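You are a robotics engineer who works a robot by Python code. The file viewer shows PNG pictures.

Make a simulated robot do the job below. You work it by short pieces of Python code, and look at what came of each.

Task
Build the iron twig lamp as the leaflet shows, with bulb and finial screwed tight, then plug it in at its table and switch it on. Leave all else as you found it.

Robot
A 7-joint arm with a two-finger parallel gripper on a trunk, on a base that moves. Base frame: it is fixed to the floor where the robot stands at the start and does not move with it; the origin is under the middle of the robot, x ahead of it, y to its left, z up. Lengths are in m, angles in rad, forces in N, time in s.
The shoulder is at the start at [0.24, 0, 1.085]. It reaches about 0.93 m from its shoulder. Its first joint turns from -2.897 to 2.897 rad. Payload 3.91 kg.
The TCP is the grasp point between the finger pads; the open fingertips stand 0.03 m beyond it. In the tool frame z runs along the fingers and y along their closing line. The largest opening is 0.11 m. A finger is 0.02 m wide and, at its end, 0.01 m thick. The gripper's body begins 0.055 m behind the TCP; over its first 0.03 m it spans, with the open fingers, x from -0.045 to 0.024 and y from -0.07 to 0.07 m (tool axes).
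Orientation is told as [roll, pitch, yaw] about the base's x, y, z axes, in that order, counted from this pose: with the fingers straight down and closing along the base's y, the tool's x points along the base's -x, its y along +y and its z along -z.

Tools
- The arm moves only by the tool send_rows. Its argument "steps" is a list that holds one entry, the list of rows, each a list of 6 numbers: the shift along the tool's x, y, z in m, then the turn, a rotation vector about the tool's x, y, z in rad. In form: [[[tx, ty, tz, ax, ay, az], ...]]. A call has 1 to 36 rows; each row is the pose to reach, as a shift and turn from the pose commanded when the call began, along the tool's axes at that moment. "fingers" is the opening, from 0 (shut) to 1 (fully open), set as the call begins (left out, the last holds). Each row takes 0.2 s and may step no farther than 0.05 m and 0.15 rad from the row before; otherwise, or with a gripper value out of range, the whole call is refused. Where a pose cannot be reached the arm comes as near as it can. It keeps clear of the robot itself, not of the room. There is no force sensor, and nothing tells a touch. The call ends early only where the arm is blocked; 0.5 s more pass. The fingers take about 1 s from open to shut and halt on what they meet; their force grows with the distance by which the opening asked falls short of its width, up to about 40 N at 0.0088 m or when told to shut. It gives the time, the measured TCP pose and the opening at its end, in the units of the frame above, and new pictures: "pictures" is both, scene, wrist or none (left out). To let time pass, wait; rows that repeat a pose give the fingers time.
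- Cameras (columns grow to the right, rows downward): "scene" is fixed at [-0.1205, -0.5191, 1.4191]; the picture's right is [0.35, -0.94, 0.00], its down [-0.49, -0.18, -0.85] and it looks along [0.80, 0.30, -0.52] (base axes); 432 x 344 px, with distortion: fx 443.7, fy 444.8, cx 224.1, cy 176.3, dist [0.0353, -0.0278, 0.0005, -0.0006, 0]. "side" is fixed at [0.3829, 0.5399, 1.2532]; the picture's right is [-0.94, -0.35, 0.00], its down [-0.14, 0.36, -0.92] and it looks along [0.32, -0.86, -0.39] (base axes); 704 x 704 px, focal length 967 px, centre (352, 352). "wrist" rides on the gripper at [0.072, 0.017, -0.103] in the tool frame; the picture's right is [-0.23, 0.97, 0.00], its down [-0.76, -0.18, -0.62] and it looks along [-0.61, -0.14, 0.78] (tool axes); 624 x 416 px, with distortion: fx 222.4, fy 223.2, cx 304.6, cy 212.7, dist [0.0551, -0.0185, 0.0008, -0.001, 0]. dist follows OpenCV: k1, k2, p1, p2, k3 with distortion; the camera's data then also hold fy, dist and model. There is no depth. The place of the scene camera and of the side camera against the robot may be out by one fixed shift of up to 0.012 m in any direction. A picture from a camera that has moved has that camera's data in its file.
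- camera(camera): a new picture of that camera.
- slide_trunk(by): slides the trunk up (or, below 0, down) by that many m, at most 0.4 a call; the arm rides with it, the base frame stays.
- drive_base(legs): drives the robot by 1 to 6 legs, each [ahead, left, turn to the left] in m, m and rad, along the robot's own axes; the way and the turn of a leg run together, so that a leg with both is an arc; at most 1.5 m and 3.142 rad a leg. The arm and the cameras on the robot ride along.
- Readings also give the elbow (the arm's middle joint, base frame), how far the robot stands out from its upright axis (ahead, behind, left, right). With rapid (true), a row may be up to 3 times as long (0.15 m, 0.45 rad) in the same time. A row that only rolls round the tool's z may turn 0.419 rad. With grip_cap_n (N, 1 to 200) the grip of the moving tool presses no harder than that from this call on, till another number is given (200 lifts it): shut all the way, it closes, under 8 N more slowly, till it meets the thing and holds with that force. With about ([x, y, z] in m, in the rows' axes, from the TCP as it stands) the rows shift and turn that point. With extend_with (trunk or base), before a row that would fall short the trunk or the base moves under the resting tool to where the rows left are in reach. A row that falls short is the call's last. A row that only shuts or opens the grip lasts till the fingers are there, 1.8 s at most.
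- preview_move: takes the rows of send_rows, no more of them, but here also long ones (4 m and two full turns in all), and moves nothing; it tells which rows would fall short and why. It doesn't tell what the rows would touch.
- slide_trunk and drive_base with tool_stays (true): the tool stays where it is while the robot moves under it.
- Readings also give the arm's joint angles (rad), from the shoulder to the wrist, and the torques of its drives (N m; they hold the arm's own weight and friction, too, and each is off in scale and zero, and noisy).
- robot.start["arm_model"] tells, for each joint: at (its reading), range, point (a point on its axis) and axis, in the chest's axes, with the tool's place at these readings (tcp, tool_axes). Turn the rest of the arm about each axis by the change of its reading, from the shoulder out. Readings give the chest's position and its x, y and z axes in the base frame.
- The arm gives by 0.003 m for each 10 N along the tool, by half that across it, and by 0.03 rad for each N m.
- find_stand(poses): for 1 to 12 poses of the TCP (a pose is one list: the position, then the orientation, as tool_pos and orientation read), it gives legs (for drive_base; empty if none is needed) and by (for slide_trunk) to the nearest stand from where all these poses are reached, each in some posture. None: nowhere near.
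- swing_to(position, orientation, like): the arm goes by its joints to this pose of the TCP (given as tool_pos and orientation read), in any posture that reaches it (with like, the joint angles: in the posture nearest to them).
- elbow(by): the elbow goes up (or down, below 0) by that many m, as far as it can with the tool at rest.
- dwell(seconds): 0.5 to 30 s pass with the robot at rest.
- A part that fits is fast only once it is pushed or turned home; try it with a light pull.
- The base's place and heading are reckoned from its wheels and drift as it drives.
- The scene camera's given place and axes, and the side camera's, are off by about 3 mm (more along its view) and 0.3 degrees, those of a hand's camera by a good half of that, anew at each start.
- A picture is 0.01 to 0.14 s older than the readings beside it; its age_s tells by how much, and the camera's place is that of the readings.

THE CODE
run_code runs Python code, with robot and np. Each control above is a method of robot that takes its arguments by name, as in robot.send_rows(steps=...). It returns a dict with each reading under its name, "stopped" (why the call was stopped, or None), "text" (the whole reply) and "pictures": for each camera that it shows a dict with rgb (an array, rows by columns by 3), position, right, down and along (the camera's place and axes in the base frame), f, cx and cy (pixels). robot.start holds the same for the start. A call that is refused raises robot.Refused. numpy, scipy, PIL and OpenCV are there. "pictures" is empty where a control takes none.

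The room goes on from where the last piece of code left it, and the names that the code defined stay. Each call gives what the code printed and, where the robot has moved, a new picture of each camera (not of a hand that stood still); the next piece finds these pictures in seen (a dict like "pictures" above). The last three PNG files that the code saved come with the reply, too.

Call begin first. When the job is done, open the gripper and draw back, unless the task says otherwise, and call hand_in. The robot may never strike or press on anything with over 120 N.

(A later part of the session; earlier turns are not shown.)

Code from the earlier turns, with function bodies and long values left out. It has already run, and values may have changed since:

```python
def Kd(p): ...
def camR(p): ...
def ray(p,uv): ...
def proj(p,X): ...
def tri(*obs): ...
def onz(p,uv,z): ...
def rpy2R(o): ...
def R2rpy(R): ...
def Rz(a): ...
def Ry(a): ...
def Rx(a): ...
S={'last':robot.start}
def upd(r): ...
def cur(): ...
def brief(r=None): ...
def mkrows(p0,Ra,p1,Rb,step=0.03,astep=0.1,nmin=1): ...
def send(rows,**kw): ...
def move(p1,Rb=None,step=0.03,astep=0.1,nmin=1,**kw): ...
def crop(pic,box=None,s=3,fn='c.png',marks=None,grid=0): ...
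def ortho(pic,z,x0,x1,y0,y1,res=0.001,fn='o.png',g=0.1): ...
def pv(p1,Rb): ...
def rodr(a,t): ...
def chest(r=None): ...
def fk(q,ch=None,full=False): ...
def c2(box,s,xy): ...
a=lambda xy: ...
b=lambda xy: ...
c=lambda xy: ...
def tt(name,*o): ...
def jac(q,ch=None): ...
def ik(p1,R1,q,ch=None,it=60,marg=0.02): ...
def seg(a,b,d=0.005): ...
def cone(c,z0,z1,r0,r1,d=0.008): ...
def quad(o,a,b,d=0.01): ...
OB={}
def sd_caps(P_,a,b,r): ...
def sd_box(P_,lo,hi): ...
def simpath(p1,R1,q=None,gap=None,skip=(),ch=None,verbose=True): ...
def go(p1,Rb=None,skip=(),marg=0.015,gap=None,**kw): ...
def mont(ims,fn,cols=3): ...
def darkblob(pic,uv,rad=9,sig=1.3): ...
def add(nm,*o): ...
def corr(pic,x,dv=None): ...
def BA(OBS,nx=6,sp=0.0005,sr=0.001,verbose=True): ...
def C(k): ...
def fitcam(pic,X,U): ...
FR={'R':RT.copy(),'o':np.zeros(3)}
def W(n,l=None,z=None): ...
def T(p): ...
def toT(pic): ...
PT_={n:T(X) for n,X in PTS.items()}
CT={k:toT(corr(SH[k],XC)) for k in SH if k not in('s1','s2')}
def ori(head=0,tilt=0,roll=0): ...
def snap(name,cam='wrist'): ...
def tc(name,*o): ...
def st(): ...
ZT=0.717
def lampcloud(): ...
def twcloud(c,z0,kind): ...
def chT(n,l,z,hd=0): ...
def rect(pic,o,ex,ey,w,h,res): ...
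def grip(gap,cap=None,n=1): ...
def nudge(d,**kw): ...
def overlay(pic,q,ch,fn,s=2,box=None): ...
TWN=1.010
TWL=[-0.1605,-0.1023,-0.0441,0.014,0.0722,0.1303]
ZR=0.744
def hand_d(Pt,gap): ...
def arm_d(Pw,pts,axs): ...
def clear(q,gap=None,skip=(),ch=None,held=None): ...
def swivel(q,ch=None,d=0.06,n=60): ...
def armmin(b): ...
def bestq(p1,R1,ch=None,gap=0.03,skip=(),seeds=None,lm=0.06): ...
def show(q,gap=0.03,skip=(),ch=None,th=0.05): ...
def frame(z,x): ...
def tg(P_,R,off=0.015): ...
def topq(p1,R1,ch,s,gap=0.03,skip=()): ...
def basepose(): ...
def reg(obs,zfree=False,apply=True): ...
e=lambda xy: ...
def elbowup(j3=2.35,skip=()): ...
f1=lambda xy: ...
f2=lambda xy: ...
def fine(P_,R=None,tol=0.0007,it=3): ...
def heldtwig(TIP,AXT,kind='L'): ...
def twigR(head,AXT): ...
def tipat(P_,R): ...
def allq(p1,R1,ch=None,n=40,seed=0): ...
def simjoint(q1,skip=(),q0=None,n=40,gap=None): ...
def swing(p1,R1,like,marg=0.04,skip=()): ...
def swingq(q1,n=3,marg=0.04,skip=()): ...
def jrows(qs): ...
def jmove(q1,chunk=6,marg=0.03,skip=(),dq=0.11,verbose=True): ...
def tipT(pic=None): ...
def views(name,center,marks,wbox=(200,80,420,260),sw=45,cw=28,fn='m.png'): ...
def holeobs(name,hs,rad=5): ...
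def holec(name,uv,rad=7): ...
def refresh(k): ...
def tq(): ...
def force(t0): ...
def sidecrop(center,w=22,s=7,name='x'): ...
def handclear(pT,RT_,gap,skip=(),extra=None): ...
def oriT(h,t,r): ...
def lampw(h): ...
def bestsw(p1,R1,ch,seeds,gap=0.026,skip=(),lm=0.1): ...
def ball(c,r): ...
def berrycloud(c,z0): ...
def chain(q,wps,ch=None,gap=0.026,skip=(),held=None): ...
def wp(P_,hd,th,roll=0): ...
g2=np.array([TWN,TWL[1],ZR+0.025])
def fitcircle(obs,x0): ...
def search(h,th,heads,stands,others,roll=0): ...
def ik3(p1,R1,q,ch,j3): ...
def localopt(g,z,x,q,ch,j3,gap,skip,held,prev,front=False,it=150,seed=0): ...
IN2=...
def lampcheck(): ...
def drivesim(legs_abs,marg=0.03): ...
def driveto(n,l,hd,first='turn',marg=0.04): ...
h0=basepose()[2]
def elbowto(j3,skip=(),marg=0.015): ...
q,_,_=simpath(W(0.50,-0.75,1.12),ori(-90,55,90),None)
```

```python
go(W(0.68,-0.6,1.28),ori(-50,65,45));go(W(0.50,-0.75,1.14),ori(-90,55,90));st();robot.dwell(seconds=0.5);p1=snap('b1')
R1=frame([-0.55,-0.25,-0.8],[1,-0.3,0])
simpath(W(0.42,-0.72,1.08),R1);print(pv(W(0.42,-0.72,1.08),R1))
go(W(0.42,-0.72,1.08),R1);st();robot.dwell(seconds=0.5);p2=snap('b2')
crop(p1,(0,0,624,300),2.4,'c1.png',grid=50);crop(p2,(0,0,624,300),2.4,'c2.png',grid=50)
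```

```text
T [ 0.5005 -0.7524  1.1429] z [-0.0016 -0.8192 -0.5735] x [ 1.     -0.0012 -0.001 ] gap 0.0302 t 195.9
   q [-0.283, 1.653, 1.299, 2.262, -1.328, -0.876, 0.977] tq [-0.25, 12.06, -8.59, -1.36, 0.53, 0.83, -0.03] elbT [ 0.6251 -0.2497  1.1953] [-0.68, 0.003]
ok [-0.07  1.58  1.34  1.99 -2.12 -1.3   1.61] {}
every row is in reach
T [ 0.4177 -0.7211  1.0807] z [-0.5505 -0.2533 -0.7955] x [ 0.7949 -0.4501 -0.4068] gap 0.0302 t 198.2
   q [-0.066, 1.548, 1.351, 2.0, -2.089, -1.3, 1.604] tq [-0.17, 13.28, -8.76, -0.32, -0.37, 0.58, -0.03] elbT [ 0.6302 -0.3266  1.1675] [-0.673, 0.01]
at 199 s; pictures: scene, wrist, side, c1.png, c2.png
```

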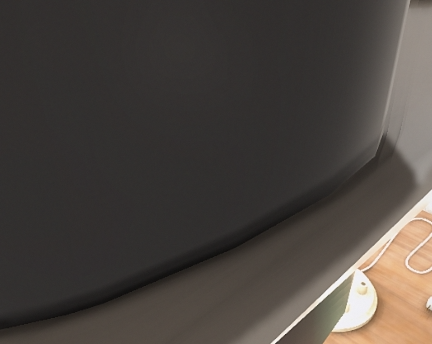

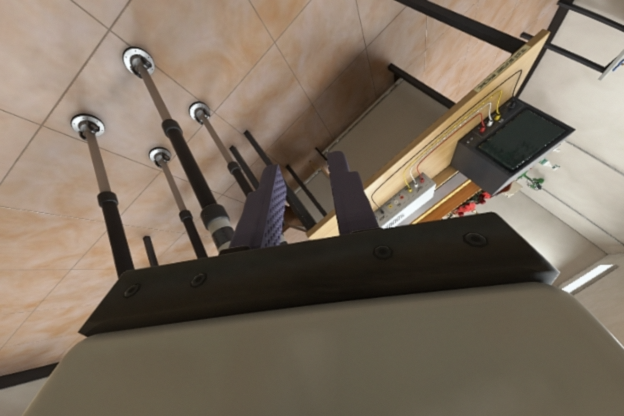

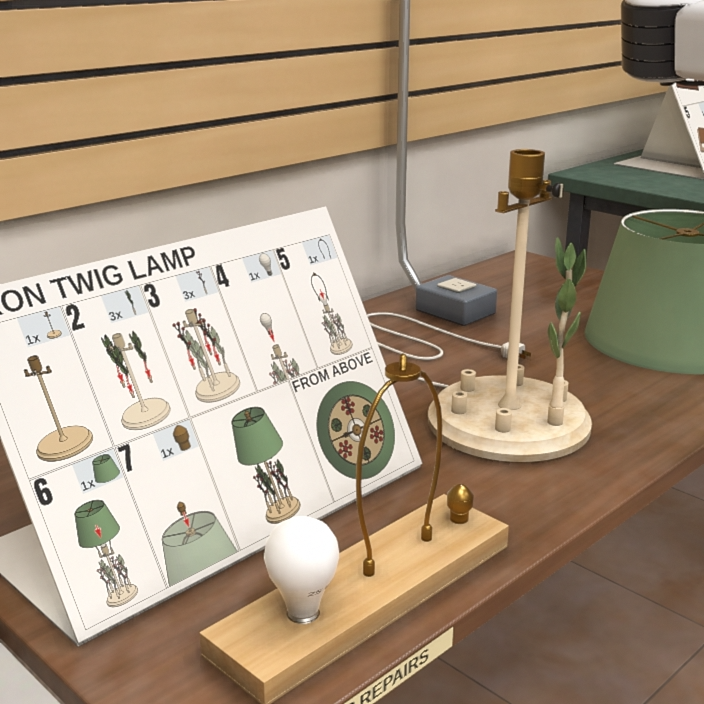

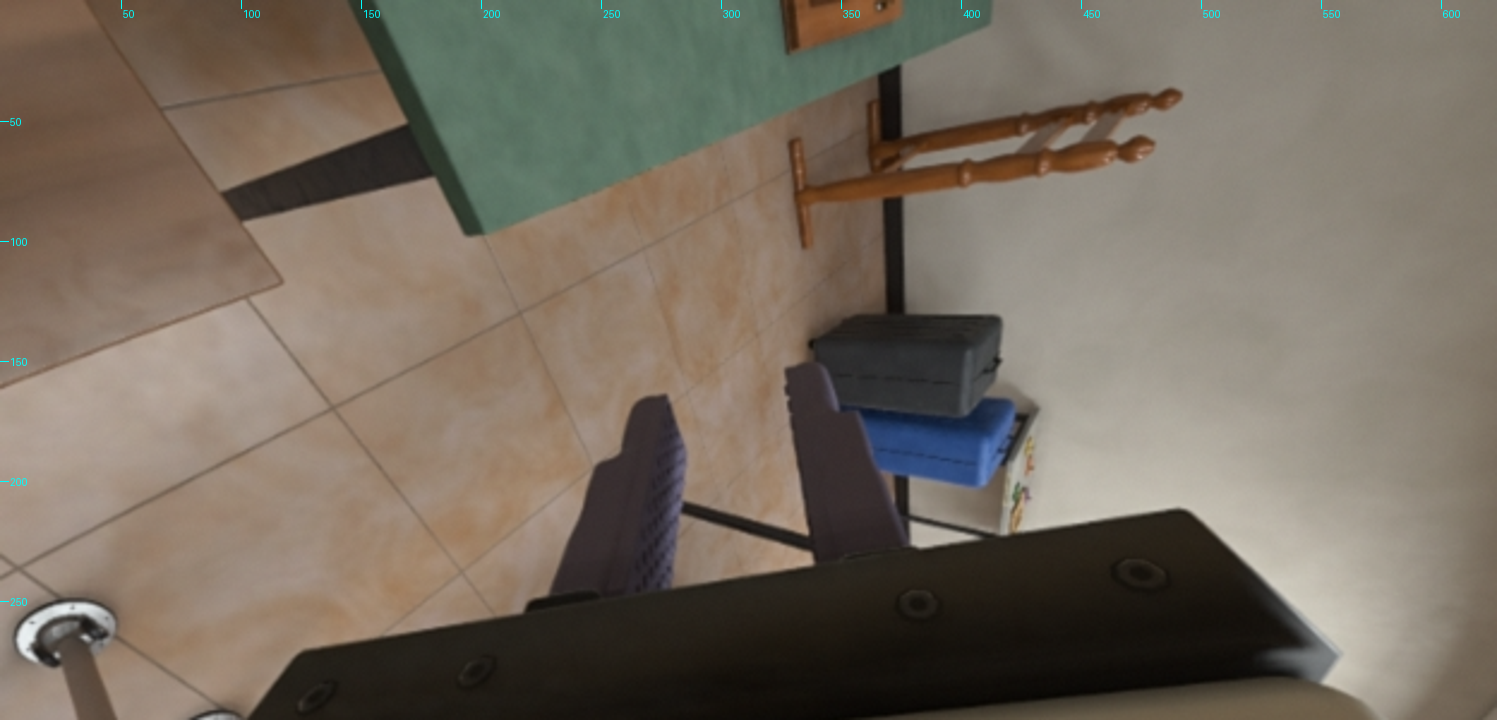

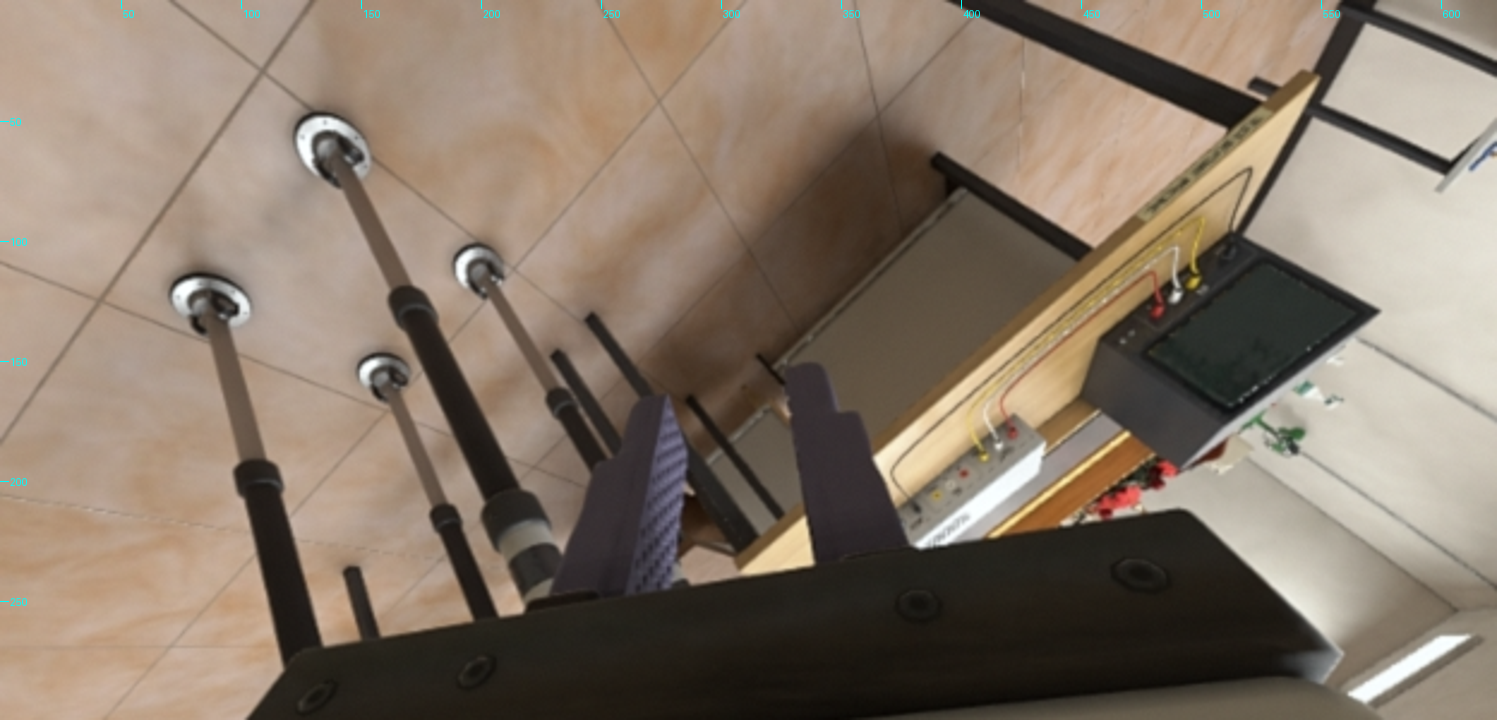

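```python
k2=lambda xy:c2((0,0),2.4,xy)
for nm,u in [('leg',(590,316)),('leg',(557,353)),('leg',(936,158)),('leg',(352,570)),('foot RF',(333,148)),('foot LF',(210,300)),('foot RB',(480,268)),('foot LB',(383,376))]: print(nm,onz(CT['b2'],k2(u),0))
for z in(0.7,0.75,0.8,0.85): print(z,[onz(CT['b2'],k2(u),z) for u in[(1317,77),(742,572),(880,457)]])
print(basepose(),onz(CT['b1'],k2((684,507)),0),onz(CT['b1'],k2((484,234)),0.85),onz(CT['b1'],k2((283,283)),ZT))
```

```text
leg [-0.4104 -0.5272  0.    ]
leg [-0.4136 -0.3988  0.    ]
leg [-0.9269 -1.537   0.    ]
leg [-0.4194  0.4777  0.    ]
foot RF [ 0.1469 -0.4765  0.    ]
foot LF [ 0.1549 -0.1387  0.    ]
foot RB [-0.1376 -0.4598  0.    ]
foot LB [-0.1329 -0.1367  0.    ]
0.7 [array([-0.6271, -1.8125,  0.7   ]), array([-0.6375, -0.4082,  0.7   ]), array([-0.6543, -0.8224,  0.7   ])]
0.75 [array([-0.4962, -1.6904,  0.75  ]), array([-0.5054, -0.4458,  0.75  ]), array([-0.5203, -0.813 ,  0.75  ])]
0.8 [array([-0.3653, -1.5683,  0.8   ]), array([-0.3733, -0.4835,  0.8   ]), array([-0.3863, -0.8035,  0.8   ])]
0.85 [array([-0.2344, -1.4463,  0.85  ]), array([-0.2412, -0.5211,  0.85  ]), array([-0.2523, -0.794 ,  0.85  ])]
(np.float64(0.029230632650024832), np.float64(-0.307773448543902), np.float64(-0.01261089422677475)) [-0.5493 -1.6555  0.    ] [ 0.5231 -0.8957  0.85  ] [ 0.523  -0.8156  0.717 ]
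at 199 s; pictures: none, as the robot has not moved
```

```python
OB['table3']=quad((0.52,-1.5,0.85),(0.62,0,0),(0,0.605,0),0.03)
go(W(0.50,-0.75,1.2),ori(-90,55,90),marg=0.03);elbowto(1.4);go(W(0.72,-0.55,1.25),ori(-40,58,40),marg=0.03);st()
go(W(0.89,-0.19,1.20),ori(15,48,0),marg=0.03);st()
elbowto(1.5)
driveto(0.08,-0.28,0.0);robot.dwell(seconds=0.5);st()
pic=snap('r1');crop(pic,(0,0,624,300),2.4,grid=50)
```

```text
elbow by 0.124 min clearance 0.148 [-0.42  2.14  1.36  2.21 -1.7  -0.49  1.02]
   None [-0.414, 2.124, 1.36, 2.215, -1.686, -0.501, 1.019]
T [ 0.7218 -0.5522  1.2515] z [ 0.6503 -0.5424 -0.5319] x [ 0.0977  0.754  -0.6496] gap 0.0302 t 204.7
   q [-0.805, 1.85, 1.129, 2.178, -1.292, -1.066, -0.243] tq [0.42, 12.18, -7.94, -2.95, 0.78, 0.53, -0.03] elbT [ 0.5321 -0.0898  1.2798] [-0.681, 0.001]
T [ 0.8912 -0.1909  1.1966] z [ 0.7225  0.1858 -0.666 ] x [-0.6439 -0.1702 -0.746 ] gap 0.0302 t 208.1
   q [-1.08, 1.698, 1.244, 1.777, -1.068, -1.382, -0.981] tq [0.53, 16.65, -9.48, -1.3, 0.64, 0.39, 0.02] elbT [ 0.4717 -0.0187  1.2245] [-0.681, 0.001]
elbow by 0.106 min clearance 0.2 [-1.15  2.03  1.5   1.78 -1.3  -1.07 -1.12]
   None [-1.15, 2.059, 1.522, 1.772, -1.323, -1.044, -1.121]
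drive clearance {}
drive None [ 0.081 -0.281 -0.003]
T [ 0.9408 -0.1531  1.196 ] z [ 0.7183  0.1965 -0.6675] x [-0.6429 -0.1796 -0.7446] gap 0.0302 t 210.8
   q [-1.15, 2.056, 1.52, 1.772, -1.325, -1.045, -1.117] tq [0.14, 14.19, -8.85, -3.74, 0.68, 0.41, 0.03] elbT [ 0.483  -0.0063  1.3362] [-0.68, 0.002]
at 211 s; pictures: scene, wrist, side, c.png
```

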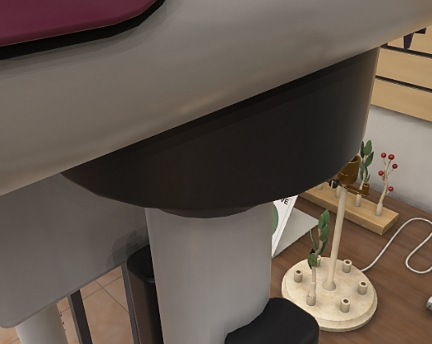

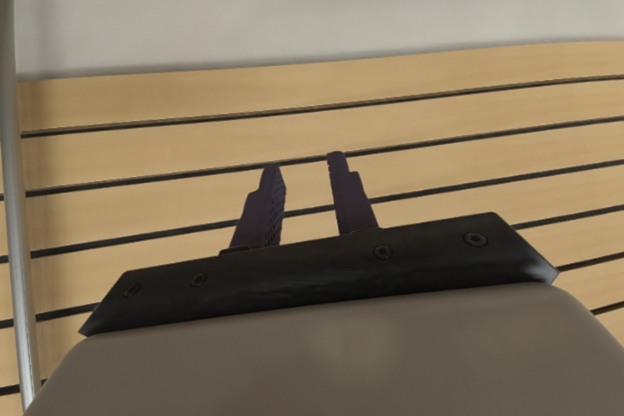

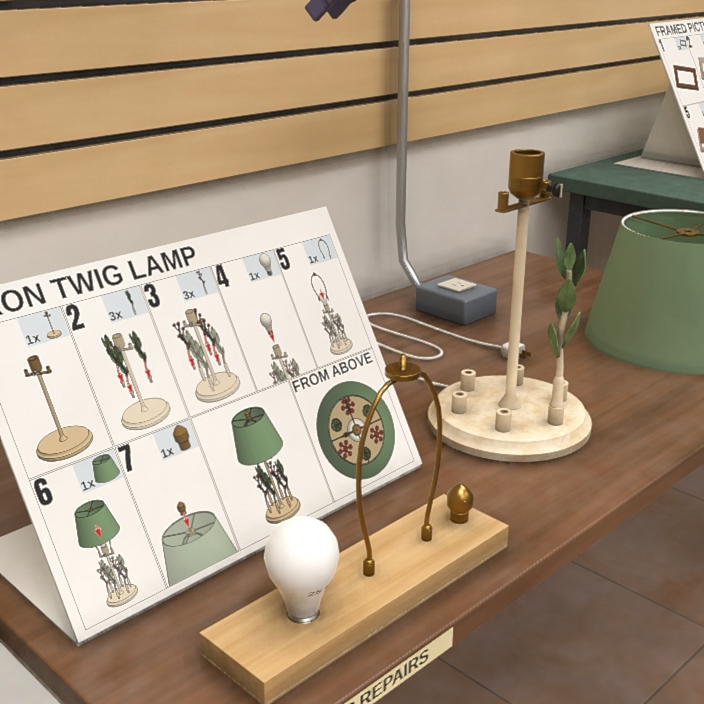

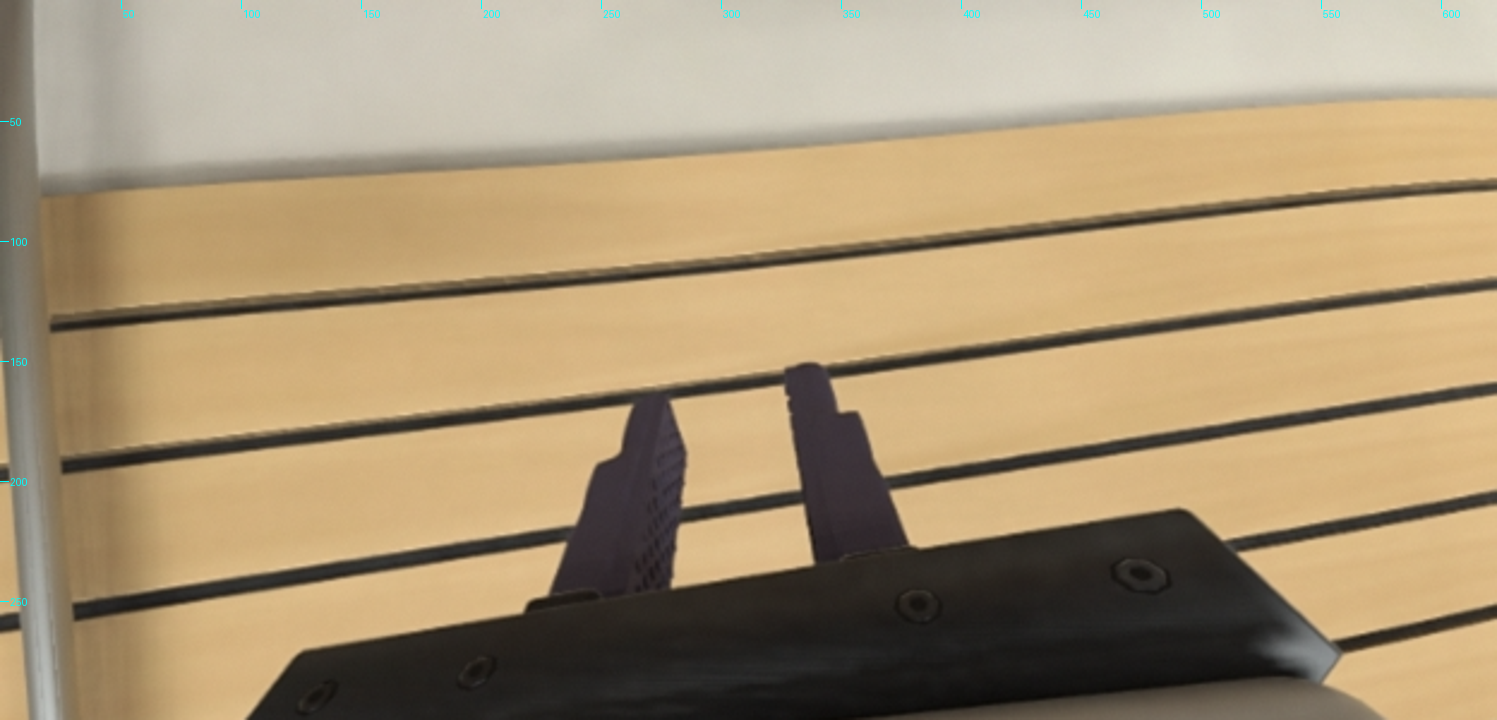

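```python
go(W(0.94,-0.18,1.05),ori(15,25,0),marg=0.04);robot.dwell(seconds=0.5);st()
BN=['hole6','b4top','b4r','b3top','b3r','b3l','b1top','b1r','b1low','b1mid']
pic=snap('r1');crop(pic,(220,0,560,200),4.5,marks=proj(pic,[PT_[k] for k in BN]),grid=20);print(dict(zip(BN,np.round(proj(pic,[PT_[k] for k in BN]),1).tolist())))
```

```text
T [ 0.9421 -0.1798  1.0498] z [ 0.4077  0.1135 -0.906 ] x [-0.8745 -0.2368 -0.4232] gap 0.0302 t 212.9
   q [-0.965, 1.78, 1.595, 1.618, -1.422, -1.279, -0.97] tq [-0.23, 17.76, -9.67, -0.96, 0.37, 0.23, -0.06] elbT [ 0.5532 -0.0124  1.2393] [-0.68, 0.002]
{'hole6': [484.8, 36.7], 'b4top': [452.1, 116.0], 'b4r': [466.0, 113.7], 'b3top': [404.8, 118.4], 'b3r': [418.5, 115.8], 'b3l': [405.8, 111.8], 'b1top': [304.4, 121.6], 'b1r': [319.9, 119.4], 'b1low': [306.2, 93.0], 'b1mid': [309.9, 84.4]}
at 213 s; pictures: scene, wrist, side, c.png
```

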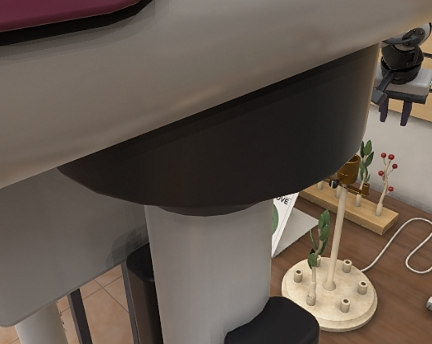

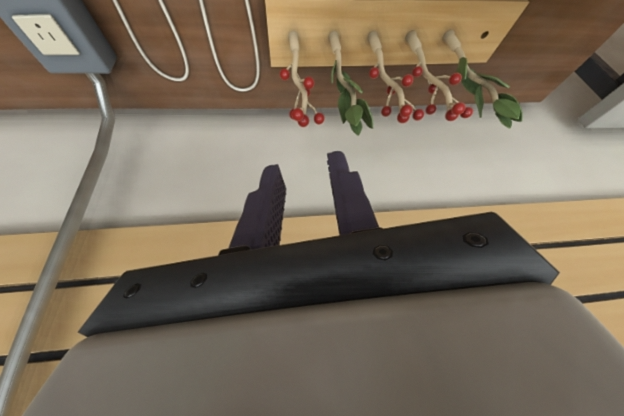

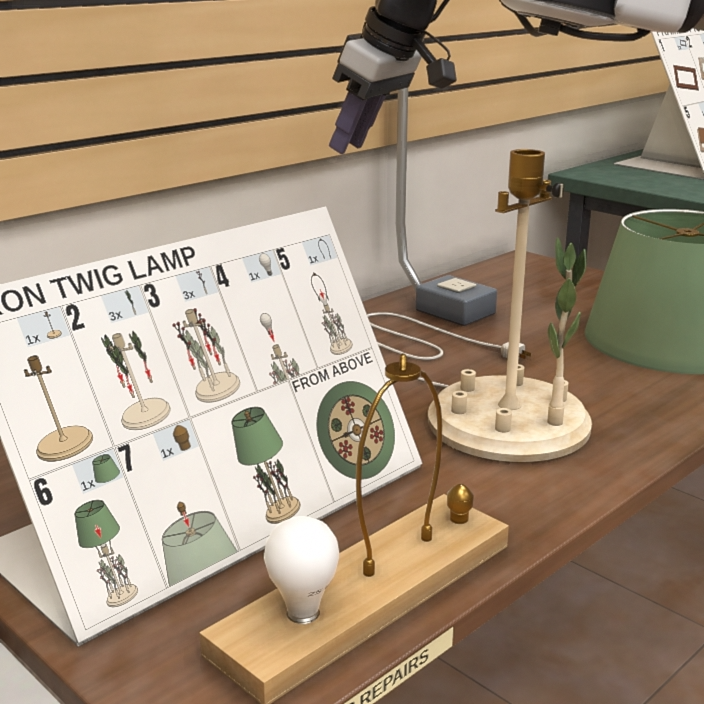

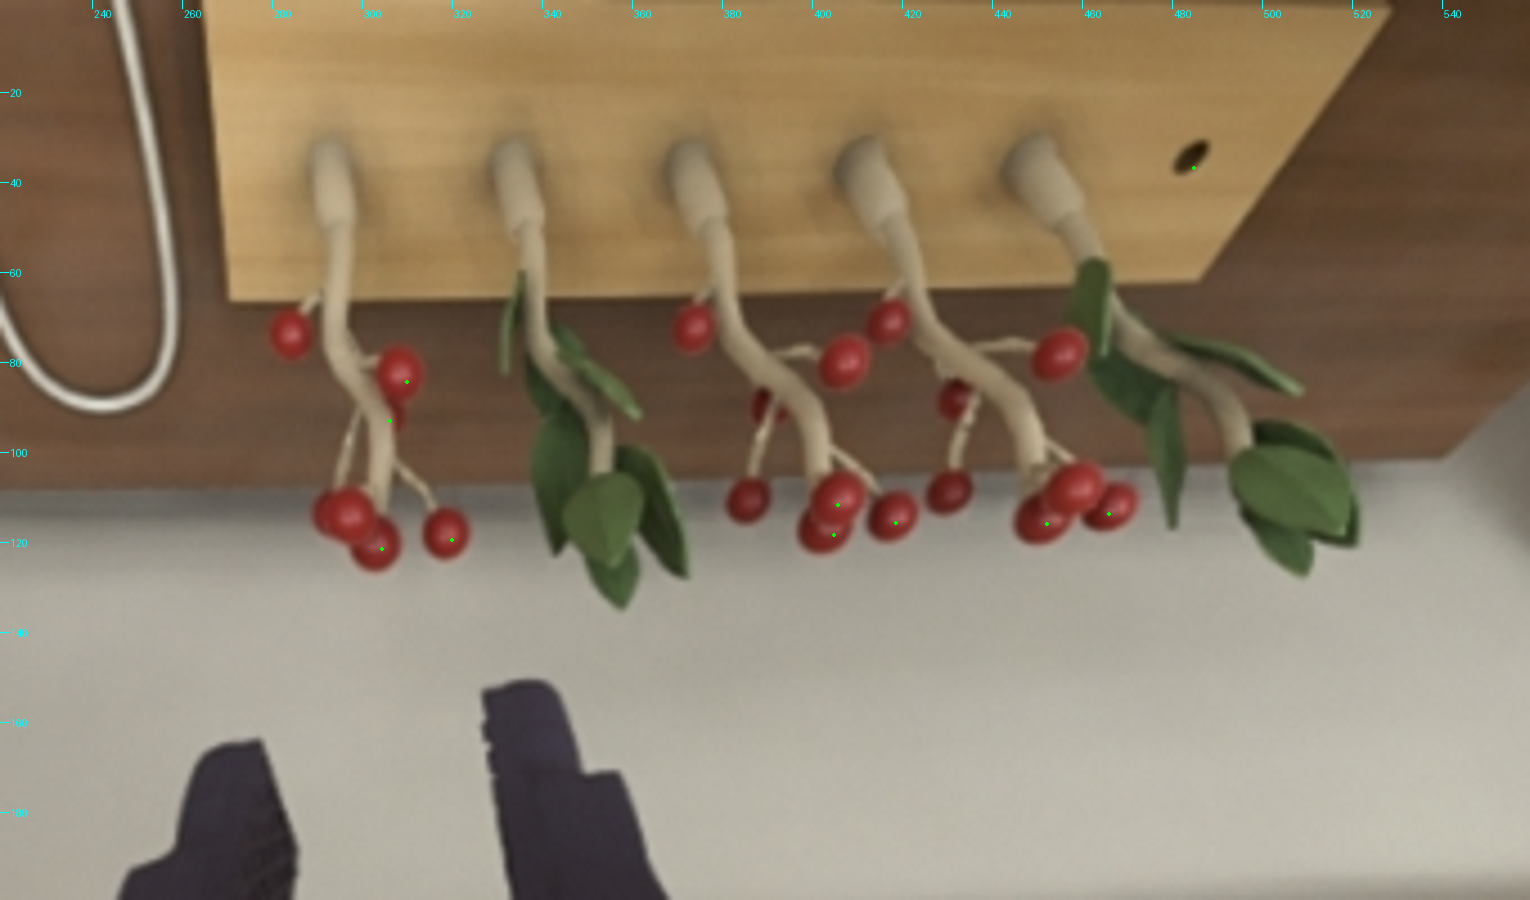

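```python
e=lambda xy:np.array(c2((220,0),4.5,xy))
reg([('r1',PT_[k],e(u)) for k,u in [('hole6',(1191,157)),('b4top',(1042,519)),('b4r',(1111,507)),('b3top',(825,528)),('b3r',(893,516)),('b3l',(838,498)),('b1top',(375,543)),('b1r',(446,533)),('b1mid',(400,372))]])
def gw(w_,**kw):
    r=go(W(w_[0]),w_[1],**kw);q=r['joint angles'];print(np.round(T(r['tool_pos']),3),q,{k:v for k,v in clear(q,None,kw.get('skip',())).items() if v[0]<0.035});return r
grip(0.026)
gw(wp(g2+[-0.055,-0.03,0.26],20,43),marg=0.02)
gw(wp(g2+[-0.055,-0.028,0.15],19,43),marg=0.012,step=0.02)
robot.dwell(seconds=0.5);pic=snap('r2');crop(pic,(220,0,560,240),4.5,marks=proj(pic,[PT_[k] for k in BN]+[g2,g2-[0,0,0.025]]),grid=20)
```

```text
reg mm/mrad [2.2 1.9 0.  0.1] res [ 0.6  0.7  0.7 -0.3 -0.6 -0.   1.2  0.1 -0.   0.1 -0.7 -0.1 -0.1 -0.2 -0.1 -0.1 -0.   0.3]
[ 0.943 -0.134  1.041] [-1.101, 1.777, 1.674, 1.815, -1.028, -1.101, -1.271] {}
[ 0.941 -0.136  0.931] [-1.077, 1.621, 1.824, 1.794, -0.806, -1.028, -1.351] {'finger': (0.021, 'tw1'), 'body': (0.024, 'leaflet')}
at 217 s; pictures: scene, wrist, side, c.png
```

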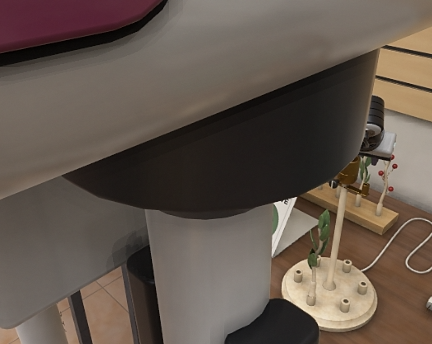

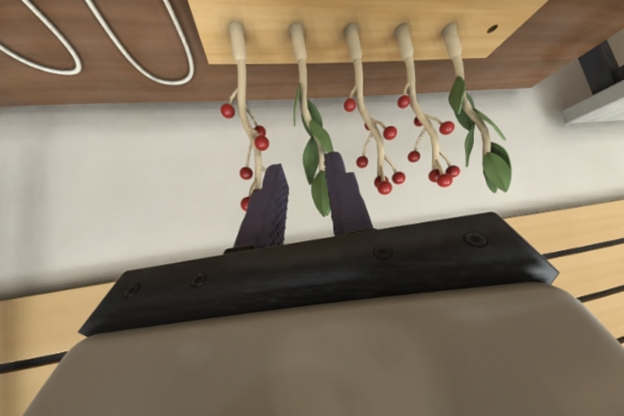

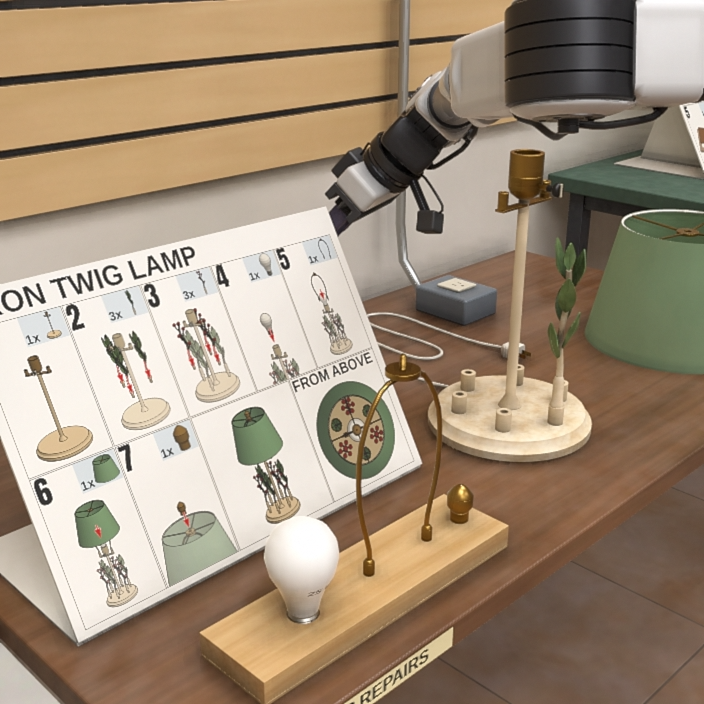

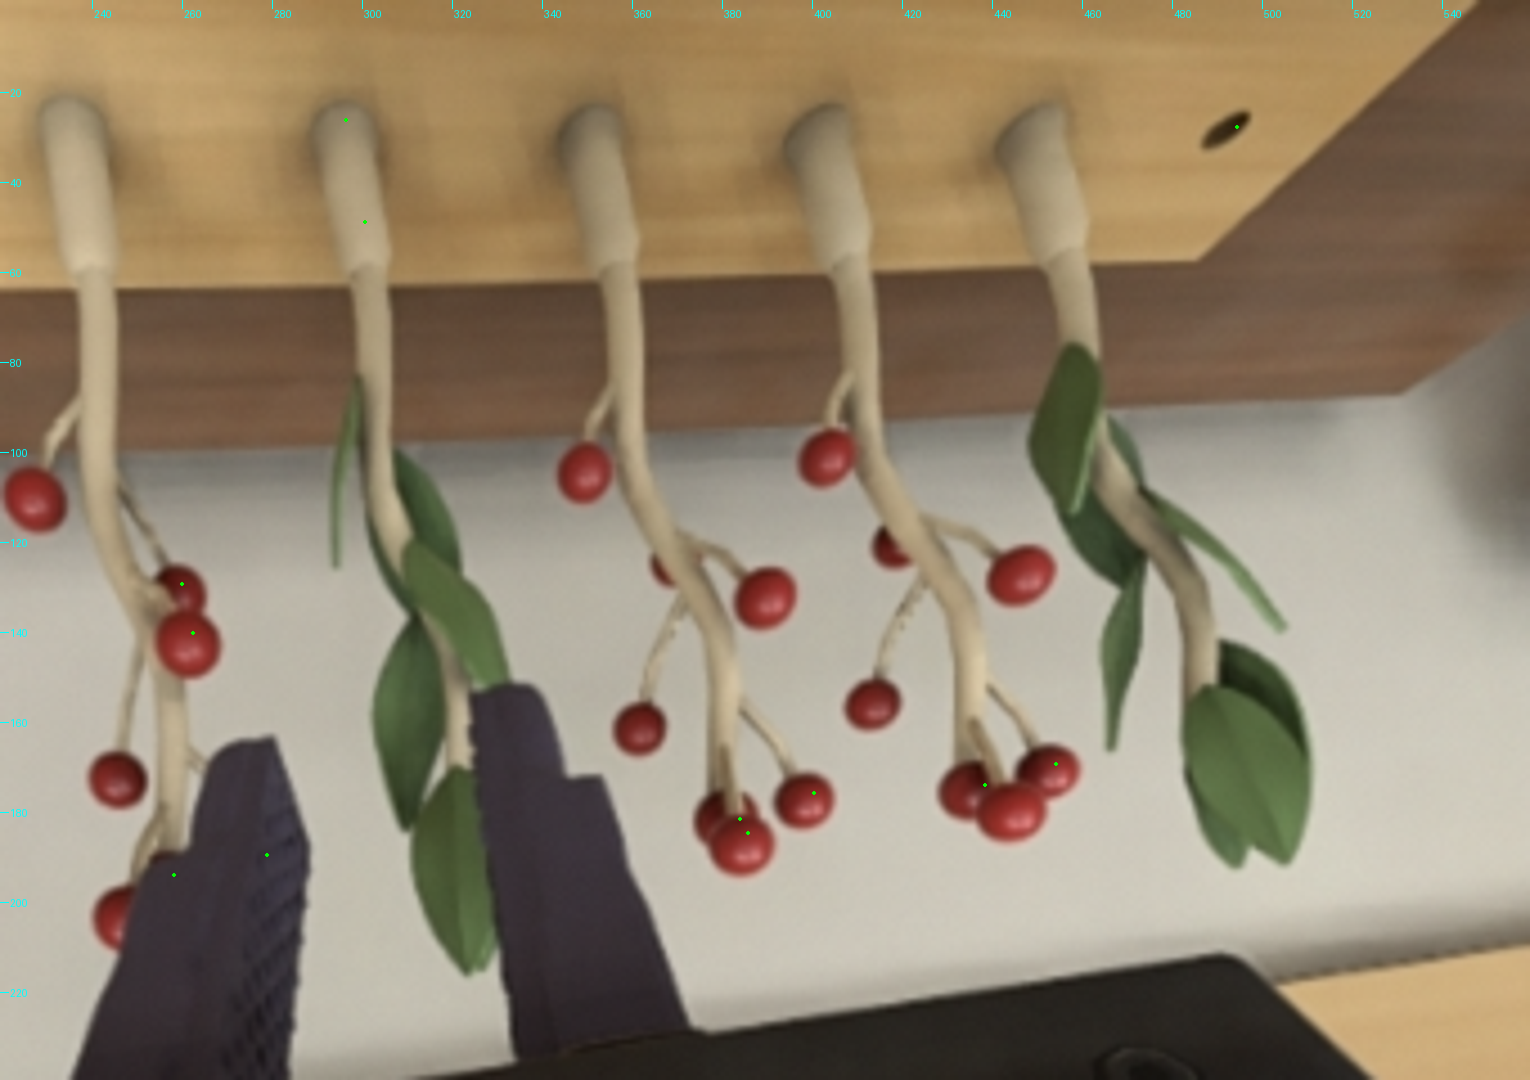

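```python
q=np.array(S['last']['joint angles'])
for j3 in(1.8,1.65,1.5,1.35):
    qq,ok=ik3(*fk(q),q,None,j3);print('j3',j3);chain(qq,IN2[1:4],None,0.026,['rack2'])
```

```text
j3 1.8
ok   [ 0.944 -0.128  0.861] [-1.09  1.48  1.9   1.72 -0.64 -0.93 -1.33] elb [0.52 0.02 1.12] {'finger': (0.015, 'tw1'), 'body': (0.017, 'leaflet'), 'fore': (0.019, 'lamp')}
ok   [ 0.947 -0.117  0.815] [-1.12  1.36  1.95  1.67 -0.39 -0.79 -1.37] elb [0.5  0.02 1.08] {'finger': (0.016, 'tw2'), 'body': (0.017, 'leaflet'), 'fore': (0.016, 'lamp')}
ok   [ 0.951 -0.114  0.798] [-1.17  1.24  1.95  1.64 -0.09 -0.74 -1.46] elb [0.48 0.02 1.04] {'finger': (0.025, 'tw2'), 'body': (0.026, 'leaflet'), 'fore': (0.027, 'lamp')}
j3 1.65
ok   [ 0.944 -0.128  0.861] [-1.13  1.31  1.75  1.72 -0.58 -1.03 -1.16] elb [0.5  0.02 1.07] {'finger': (0.015, 'tw1'), 'body': (0.017, 'leaflet'), 'fore': (0.016, 'lamp')}
ok   [ 0.947 -0.117  0.815] [-1.18  1.21  1.82  1.67 -0.38 -0.85 -1.17] elb [0.48 0.01 1.03] {'finger': (0.016, 'tw2'), 'body': (0.017, 'leaflet'), 'fore': (0.014, 'lamp')}
ok   [ 0.951 -0.114  0.798] [-1.22  1.1   1.83  1.64 -0.11 -0.76 -1.24] elb [0.46 0.   0.99] {'finger': (0.025, 'tw2'), 'body': (0.026, 'leaflet'), 'fore': (0.029, 'lamp')}
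j3 1.5
ok   [ 0.944 -0.128  0.861] [-1.15  1.13  1.6   1.72 -0.51 -1.13 -0.98] elb [0.49 0.   1.01] {'finger': (0.015, 'tw1'), 'body': (0.017, 'leaflet'), 'fore': (0.011, 'lamp')}
ok   [ 0.947 -0.117  0.815] [-1.21  1.04  1.68  1.67 -0.35 -0.92 -0.96] elb [ 0.46 -0.    0.98] {'finger': (0.016, 'tw2'), 'body': (0.017, 'leaflet'), 'fore': (0.011, 'lamp')}
ok   [ 0.951 -0.114  0.798] [-1.25  0.95  1.7   1.64 -0.13 -0.78 -1.02] elb [ 0.45 -0.02  0.95] {'finger': (0.025, 'tw2'), 'body': (0.026, 'leaflet'), 'fore': (0.031, 'lamp')}
j3 1.35
ok   [ 0.944 -0.128  0.861] [-1.14  0.95  1.45  1.72 -0.43 -1.21 -0.82] elb [ 0.48 -0.03  0.96] {'finger': (0.015, 'tw1'), 'body': (0.017, 'leaflet'), 'fore': (0.003, 'lamp')}
ok   [ 0.947 -0.117  0.815] [-1.22  0.87  1.53  1.67 -0.32 -0.97 -0.77] elb [ 0.45 -0.03  0.94] {'finger': (0.016, 'tw2'), 'body': (0.017, 'leaflet'), 'fore': (0.005, 'lamp')}
ok   [ 0.951 -0.114  0.798] [-1.27  0.79  1.56  1.64 -0.13 -0.8  -0.8 ] elb [ 0.43 -0.05  0.91] {'finger': (0.025, 'tw2'), 'body': (0.026, 'leaflet'), 'fore': (0.032, 'lamp')}
at 217 s; pictures: none, as the robot has not moved
```

```python
IN2b=[wp(g2+[-0.055,-0.02,0.12],16,38),wp(g2+[-0.055,-0.014,0.07],12,38),wp(g2+[-0.052,-0.01,0.03],10,44),wp(g2+[-0.045,-0.008,0.02],10,57)]
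chain(q,IN2b,None,0.026,['rack2'])
for w_ in IN2b: gw(w_,marg=0.012,step=0.02,astep=0.08,skip=['rack2'])
robot.dwell(seconds=0.5);st();pic=snap('r3');crop(pic,(180,30,480,240),4.5,marks=proj(pic,[g2,g2-[0,0,0.025],g2+[0,0,0.007]]),grid=20);lampcheck()
```

```text
ok   [ 0.945 -0.125  0.902] [-1.07  1.6   1.86  1.71 -0.91 -0.95 -1.22] elb [0.53 0.02 1.17] {'finger': (0.021, 'tw2'), 'body': (0.013, 'leaflet')}
ok   [ 0.945 -0.118  0.852] [-1.07  1.53  1.92  1.66 -0.85 -0.85 -1.16] elb [0.52 0.02 1.14] {'finger': (0.016, 'tw1'), 'body': (0.008, 'leaflet'), 'wrist': (0.034, 'leaflet')}
ok   [ 0.946 -0.114  0.811] [-1.1   1.42  1.96  1.63 -0.6  -0.76 -1.24] elb [0.51 0.02 1.1 ] {'finger': (0.018, 'tw2'), 'body': (0.01, 'leaflet'), 'wrist': (0.031, 'leaflet'), 'fore': (0.032, 'lamp')}
ok   [ 0.951 -0.113  0.798] [-1.18  1.23  1.93  1.64 -0.14 -0.73 -1.39] elb [0.48 0.02 1.03] {'finger': (0.026, 'tw2'), 'body': (0.024, 'leaflet'), 'wrist': (0.032, 'leaflet'), 'fore': (0.029, 'lamp')}
[ 0.947 -0.124  0.905] [-1.066, 1.621, 1.854, 1.712, -0.929, -0.951, -1.22] {'finger': (0.018, 'tw2'), 'body': (0.014, 'leaflet')}
Traceback (most recent call last):
  File "code84", line 4, in <module>
    for w_ in IN2b: gw(w_,marg=0.012,step=0.02,astep=0.08,skip=['rack2'])
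                    ~~^^^^^^^^^^^^^^^^^^^^^^^^^^^^^^^^^^^^^^^^^^^^^^^^^^^
  File "code82", line 5, in gw
    r=go(W(w_[0]),w_[1],**kw);q=r['joint angles'];print(np.round(T(r['tool_pos']),3),q,{k:v for k,v in clear(q,None,kw.get('skip',())).items() if v[0]<0.035});return r
  File "code18", line 7, in go
    if bad: raise Exception('clearance %s'%bad)
            ^^^^^^^^^^^^^^^^^^^^^^^^^^^^^^^^^^^
Exception: clearance {'body': (0.008, 'leaflet')}
at 218 s; pictures: scene, wrist, side
```

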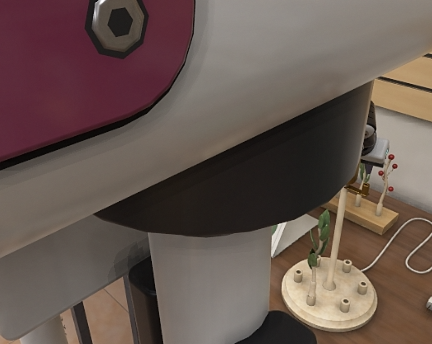

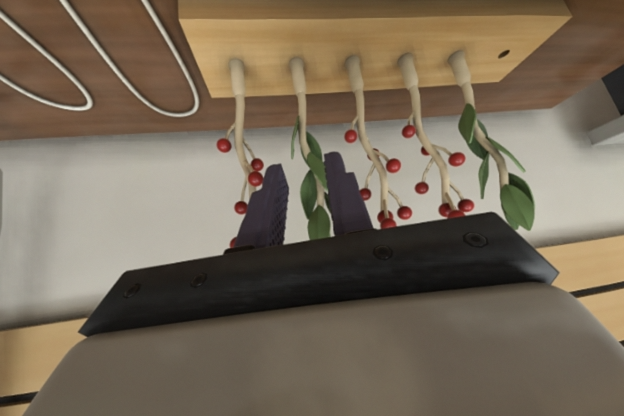

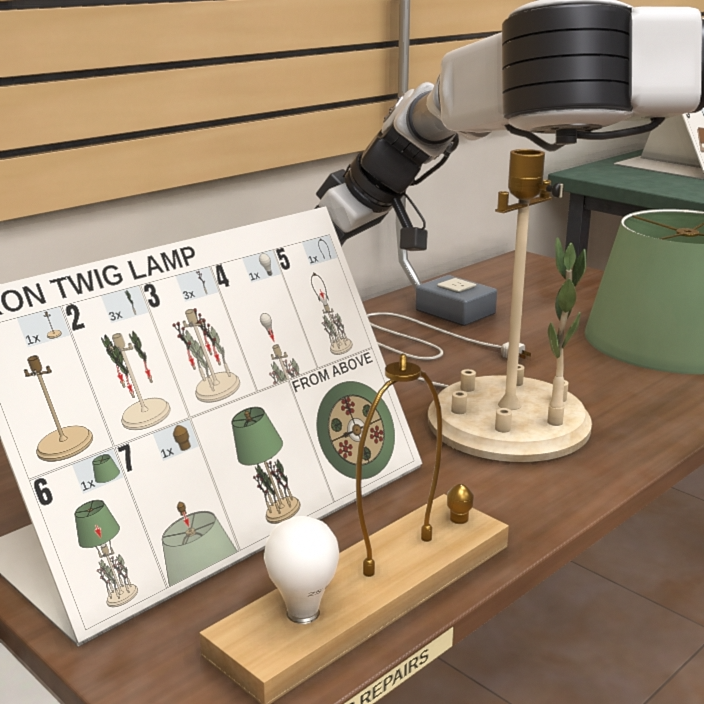

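```python
IN2b=[wp(g2+[-0.054,-0.023,0.07],13,38),wp(g2+[-0.052,-0.016,0.03],11,44),wp(g2+[-0.045,-0.008,0.02],10,57)]
chain(np.array(S['last']['joint angles']),IN2b,None,0.026,['rack2'])
for w_ in IN2b: gw(w_,marg=0.012,step=0.02,astep=0.08,skip=['rack2'])
robot.dwell(seconds=0.5);st();pic=snap('r3');crop(pic,(180,30,480,240),4.5,marks=proj(pic,[g2,g2-[0,0,0.025],g2+[0,0,0.007]]),grid=20);lampcheck()
```

```text
ok   [ 0.946 -0.128  0.852] [-1.06  1.55  1.92  1.67 -0.85 -0.87 -1.2 ] elb [0.53 0.02 1.14] {'finger': (0.014, 'tw1'), 'body': (0.013, 'leaflet')}
ok   [ 0.946 -0.121  0.811] [-1.09  1.44  1.96  1.65 -0.6  -0.79 -1.28] elb [0.52 0.02 1.1 ] {'finger': (0.018, 'tw2'), 'body': (0.019, 'leaflet'), 'fore': (0.027, 'lamp')}
ok   [ 0.951 -0.113  0.798] [-1.18  1.27  1.94  1.65 -0.15 -0.73 -1.42] elb [0.48 0.02 1.04] {'finger': (0.026, 'tw2'), 'body': (0.025, 'leaflet'), 'wrist': (0.034, 'leaflet'), 'fore': (0.026, 'lamp')}
[ 0.945 -0.128  0.85 ] [-1.059, 1.536, 1.916, 1.67, -0.848, -0.869, -1.192] {'finger': (0.019, 'tw2'), 'body': (0.019, 'leaflet')}
[ 0.946 -0.12   0.812] [-1.086, 1.436, 1.963, 1.646, -0.609, -0.784, -1.271] {'finger': (0.026, 'tw2'), 'body': (0.023, 'leaflet'), 'fore': (0.027, 'lamp')}
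[ 0.951 -0.112  0.8  ] [-1.176, 1.25, 1.932, 1.649, -0.148, -0.74, -1.401] {'finger': (0.026, 'tw2'), 'body': (0.032, 'leaflet')}
T [ 0.9513 -0.1116  0.7997] z [ 0.8248  0.1523 -0.5445] x [-0.5361 -0.095  -0.8388] gap 0.0264 t 221.0
   q [-1.176, 1.25, 1.932, 1.649, -0.148, -0.74, -1.401] tq [-0.1, 15.23, -8.97, 2.65, 0.73, 0.15, -0.05] elbT [0.4828 0.0167 1.0334] [-0.673, 0.01]
[('socket', 0, 0, 0.78), ('base', 0, 0, 1.0), ('leaflet', 0, 0, 1.0), ('rack1', 0, 0, 0.99)]
at 221 s; pictures: scene, wrist, side, c.png
```

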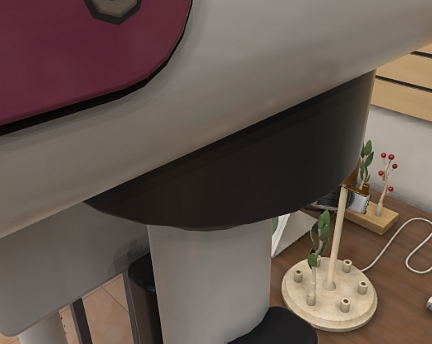

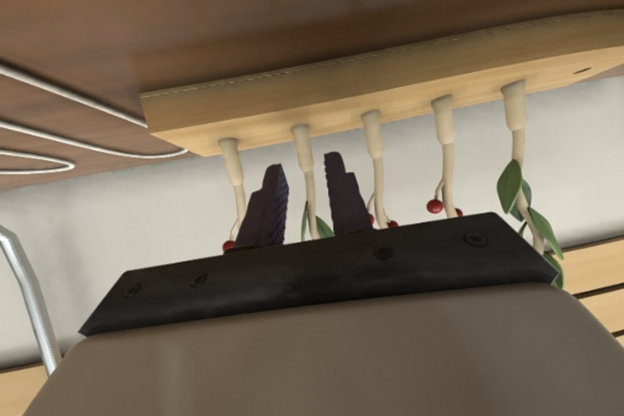

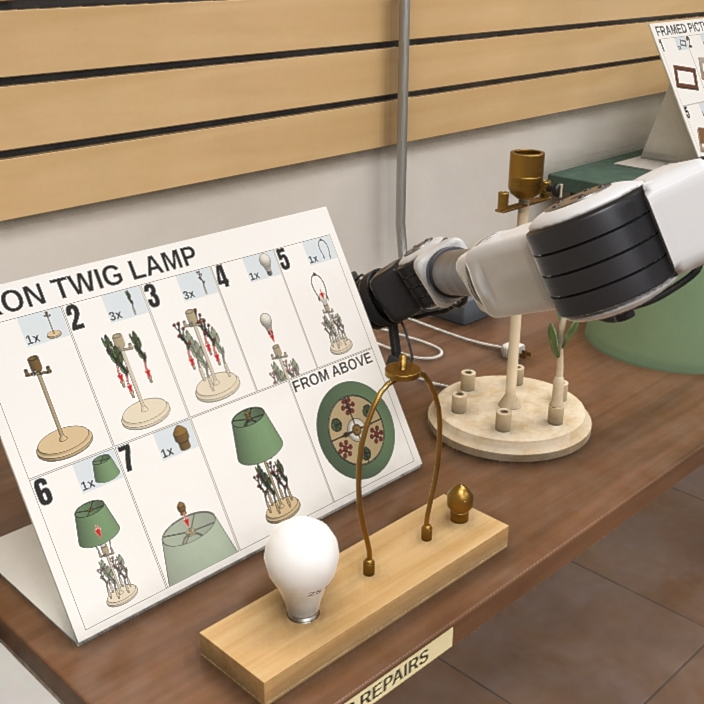

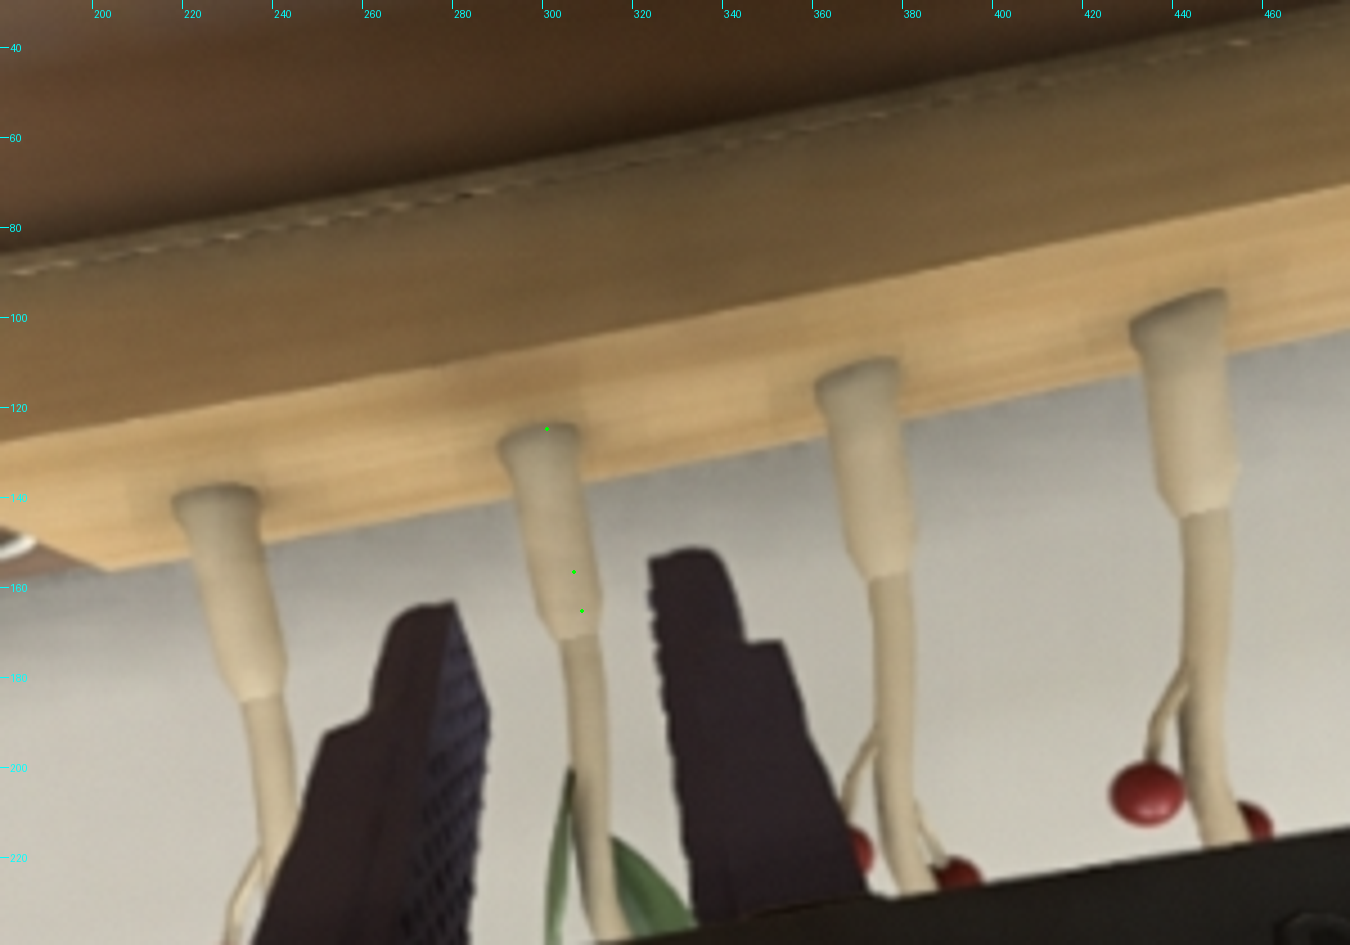

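```python
g2=np.array([TWN,TWL[1]-0.0012,ZR+0.023])
gw(wp(g2+[-0.025,-0.005,0.008],12,59),marg=0.004,step=0.015,skip=['rack2'])
gw(wp(g2,12,59),marg=0.003,step=0.012,skip=['rack2']);P_,R1=wp(g2,12,59);fine(P_,R1);st()
def wc(name,marks=None): 
    pic=snap(name);return crop(pic,(240,90,380,240),3.3,None,None if marks is None else proj(pic,marks))
ims=[wc('k0',[g2,g2-[0,0,0.023]])];t0=tq()
r=grip(0,cap=5);print(r['finger_gap'],force(t0));ims.append(wc('k1'))
r=grip(0,cap=35,n=3);print(r['finger_gap'],force(t0));ims.append(wc('k2'))
mont(ims,'m.png',3);st()
```

```text
[ 0.973 -0.113  0.783] [-1.121, 1.201, 1.915, 1.552, -0.066, -0.721, -1.454] {'finger': (0.009, 'tw2'), 'cam': (0.031, 'table')}
[ 0.995 -0.107  0.775] [-1.059, 1.189, 1.887, 1.443, -0.082, -0.679, -1.443] {'finger': (0.006, 'tw2'), 'body': (0.018, 'tw2'), 'cam': (0.024, 'table'), 'fore': (0.027, 'leaflet')}
T [ 0.9959 -0.1061  0.7762] z [ 0.8384  0.1789 -0.5148] x [-0.5041 -0.1045 -0.8573] gap 0.0264 t 224.4
   q [-1.056, 1.19, 1.883, 1.436, -0.089, -0.674, -1.438] tq [0.48, 16.44, -8.72, 1.95, 0.53, 0.01, 0.02] elbT [ 0.5129 -0.0085  1.0133] [-0.673, 0.01]
0.012 (array([ 2.6, -0.1, -1.5]), array([0.08, 0.12, 0.18]))
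0.0111 (array([ 2.8, -0.1, -1.9]), array([0.08, 0.1 , 0.15]))
T [ 0.9958 -0.1062  0.7761] z [ 0.8384  0.1789 -0.5148] x [-0.5041 -0.1045 -0.8573] gap 0.0111 t 228.0
   q [-1.056, 1.19, 1.883, 1.436, -0.089, -0.674, -1.438] tq [0.01, 17.03, -8.8, 2.44, 0.62, 0.1, 0.01] elbT [ 0.5134 -0.0108  1.0138] [-0.673, 0.01]
at 228 s; pictures: scene, wrist, side, m.png
```

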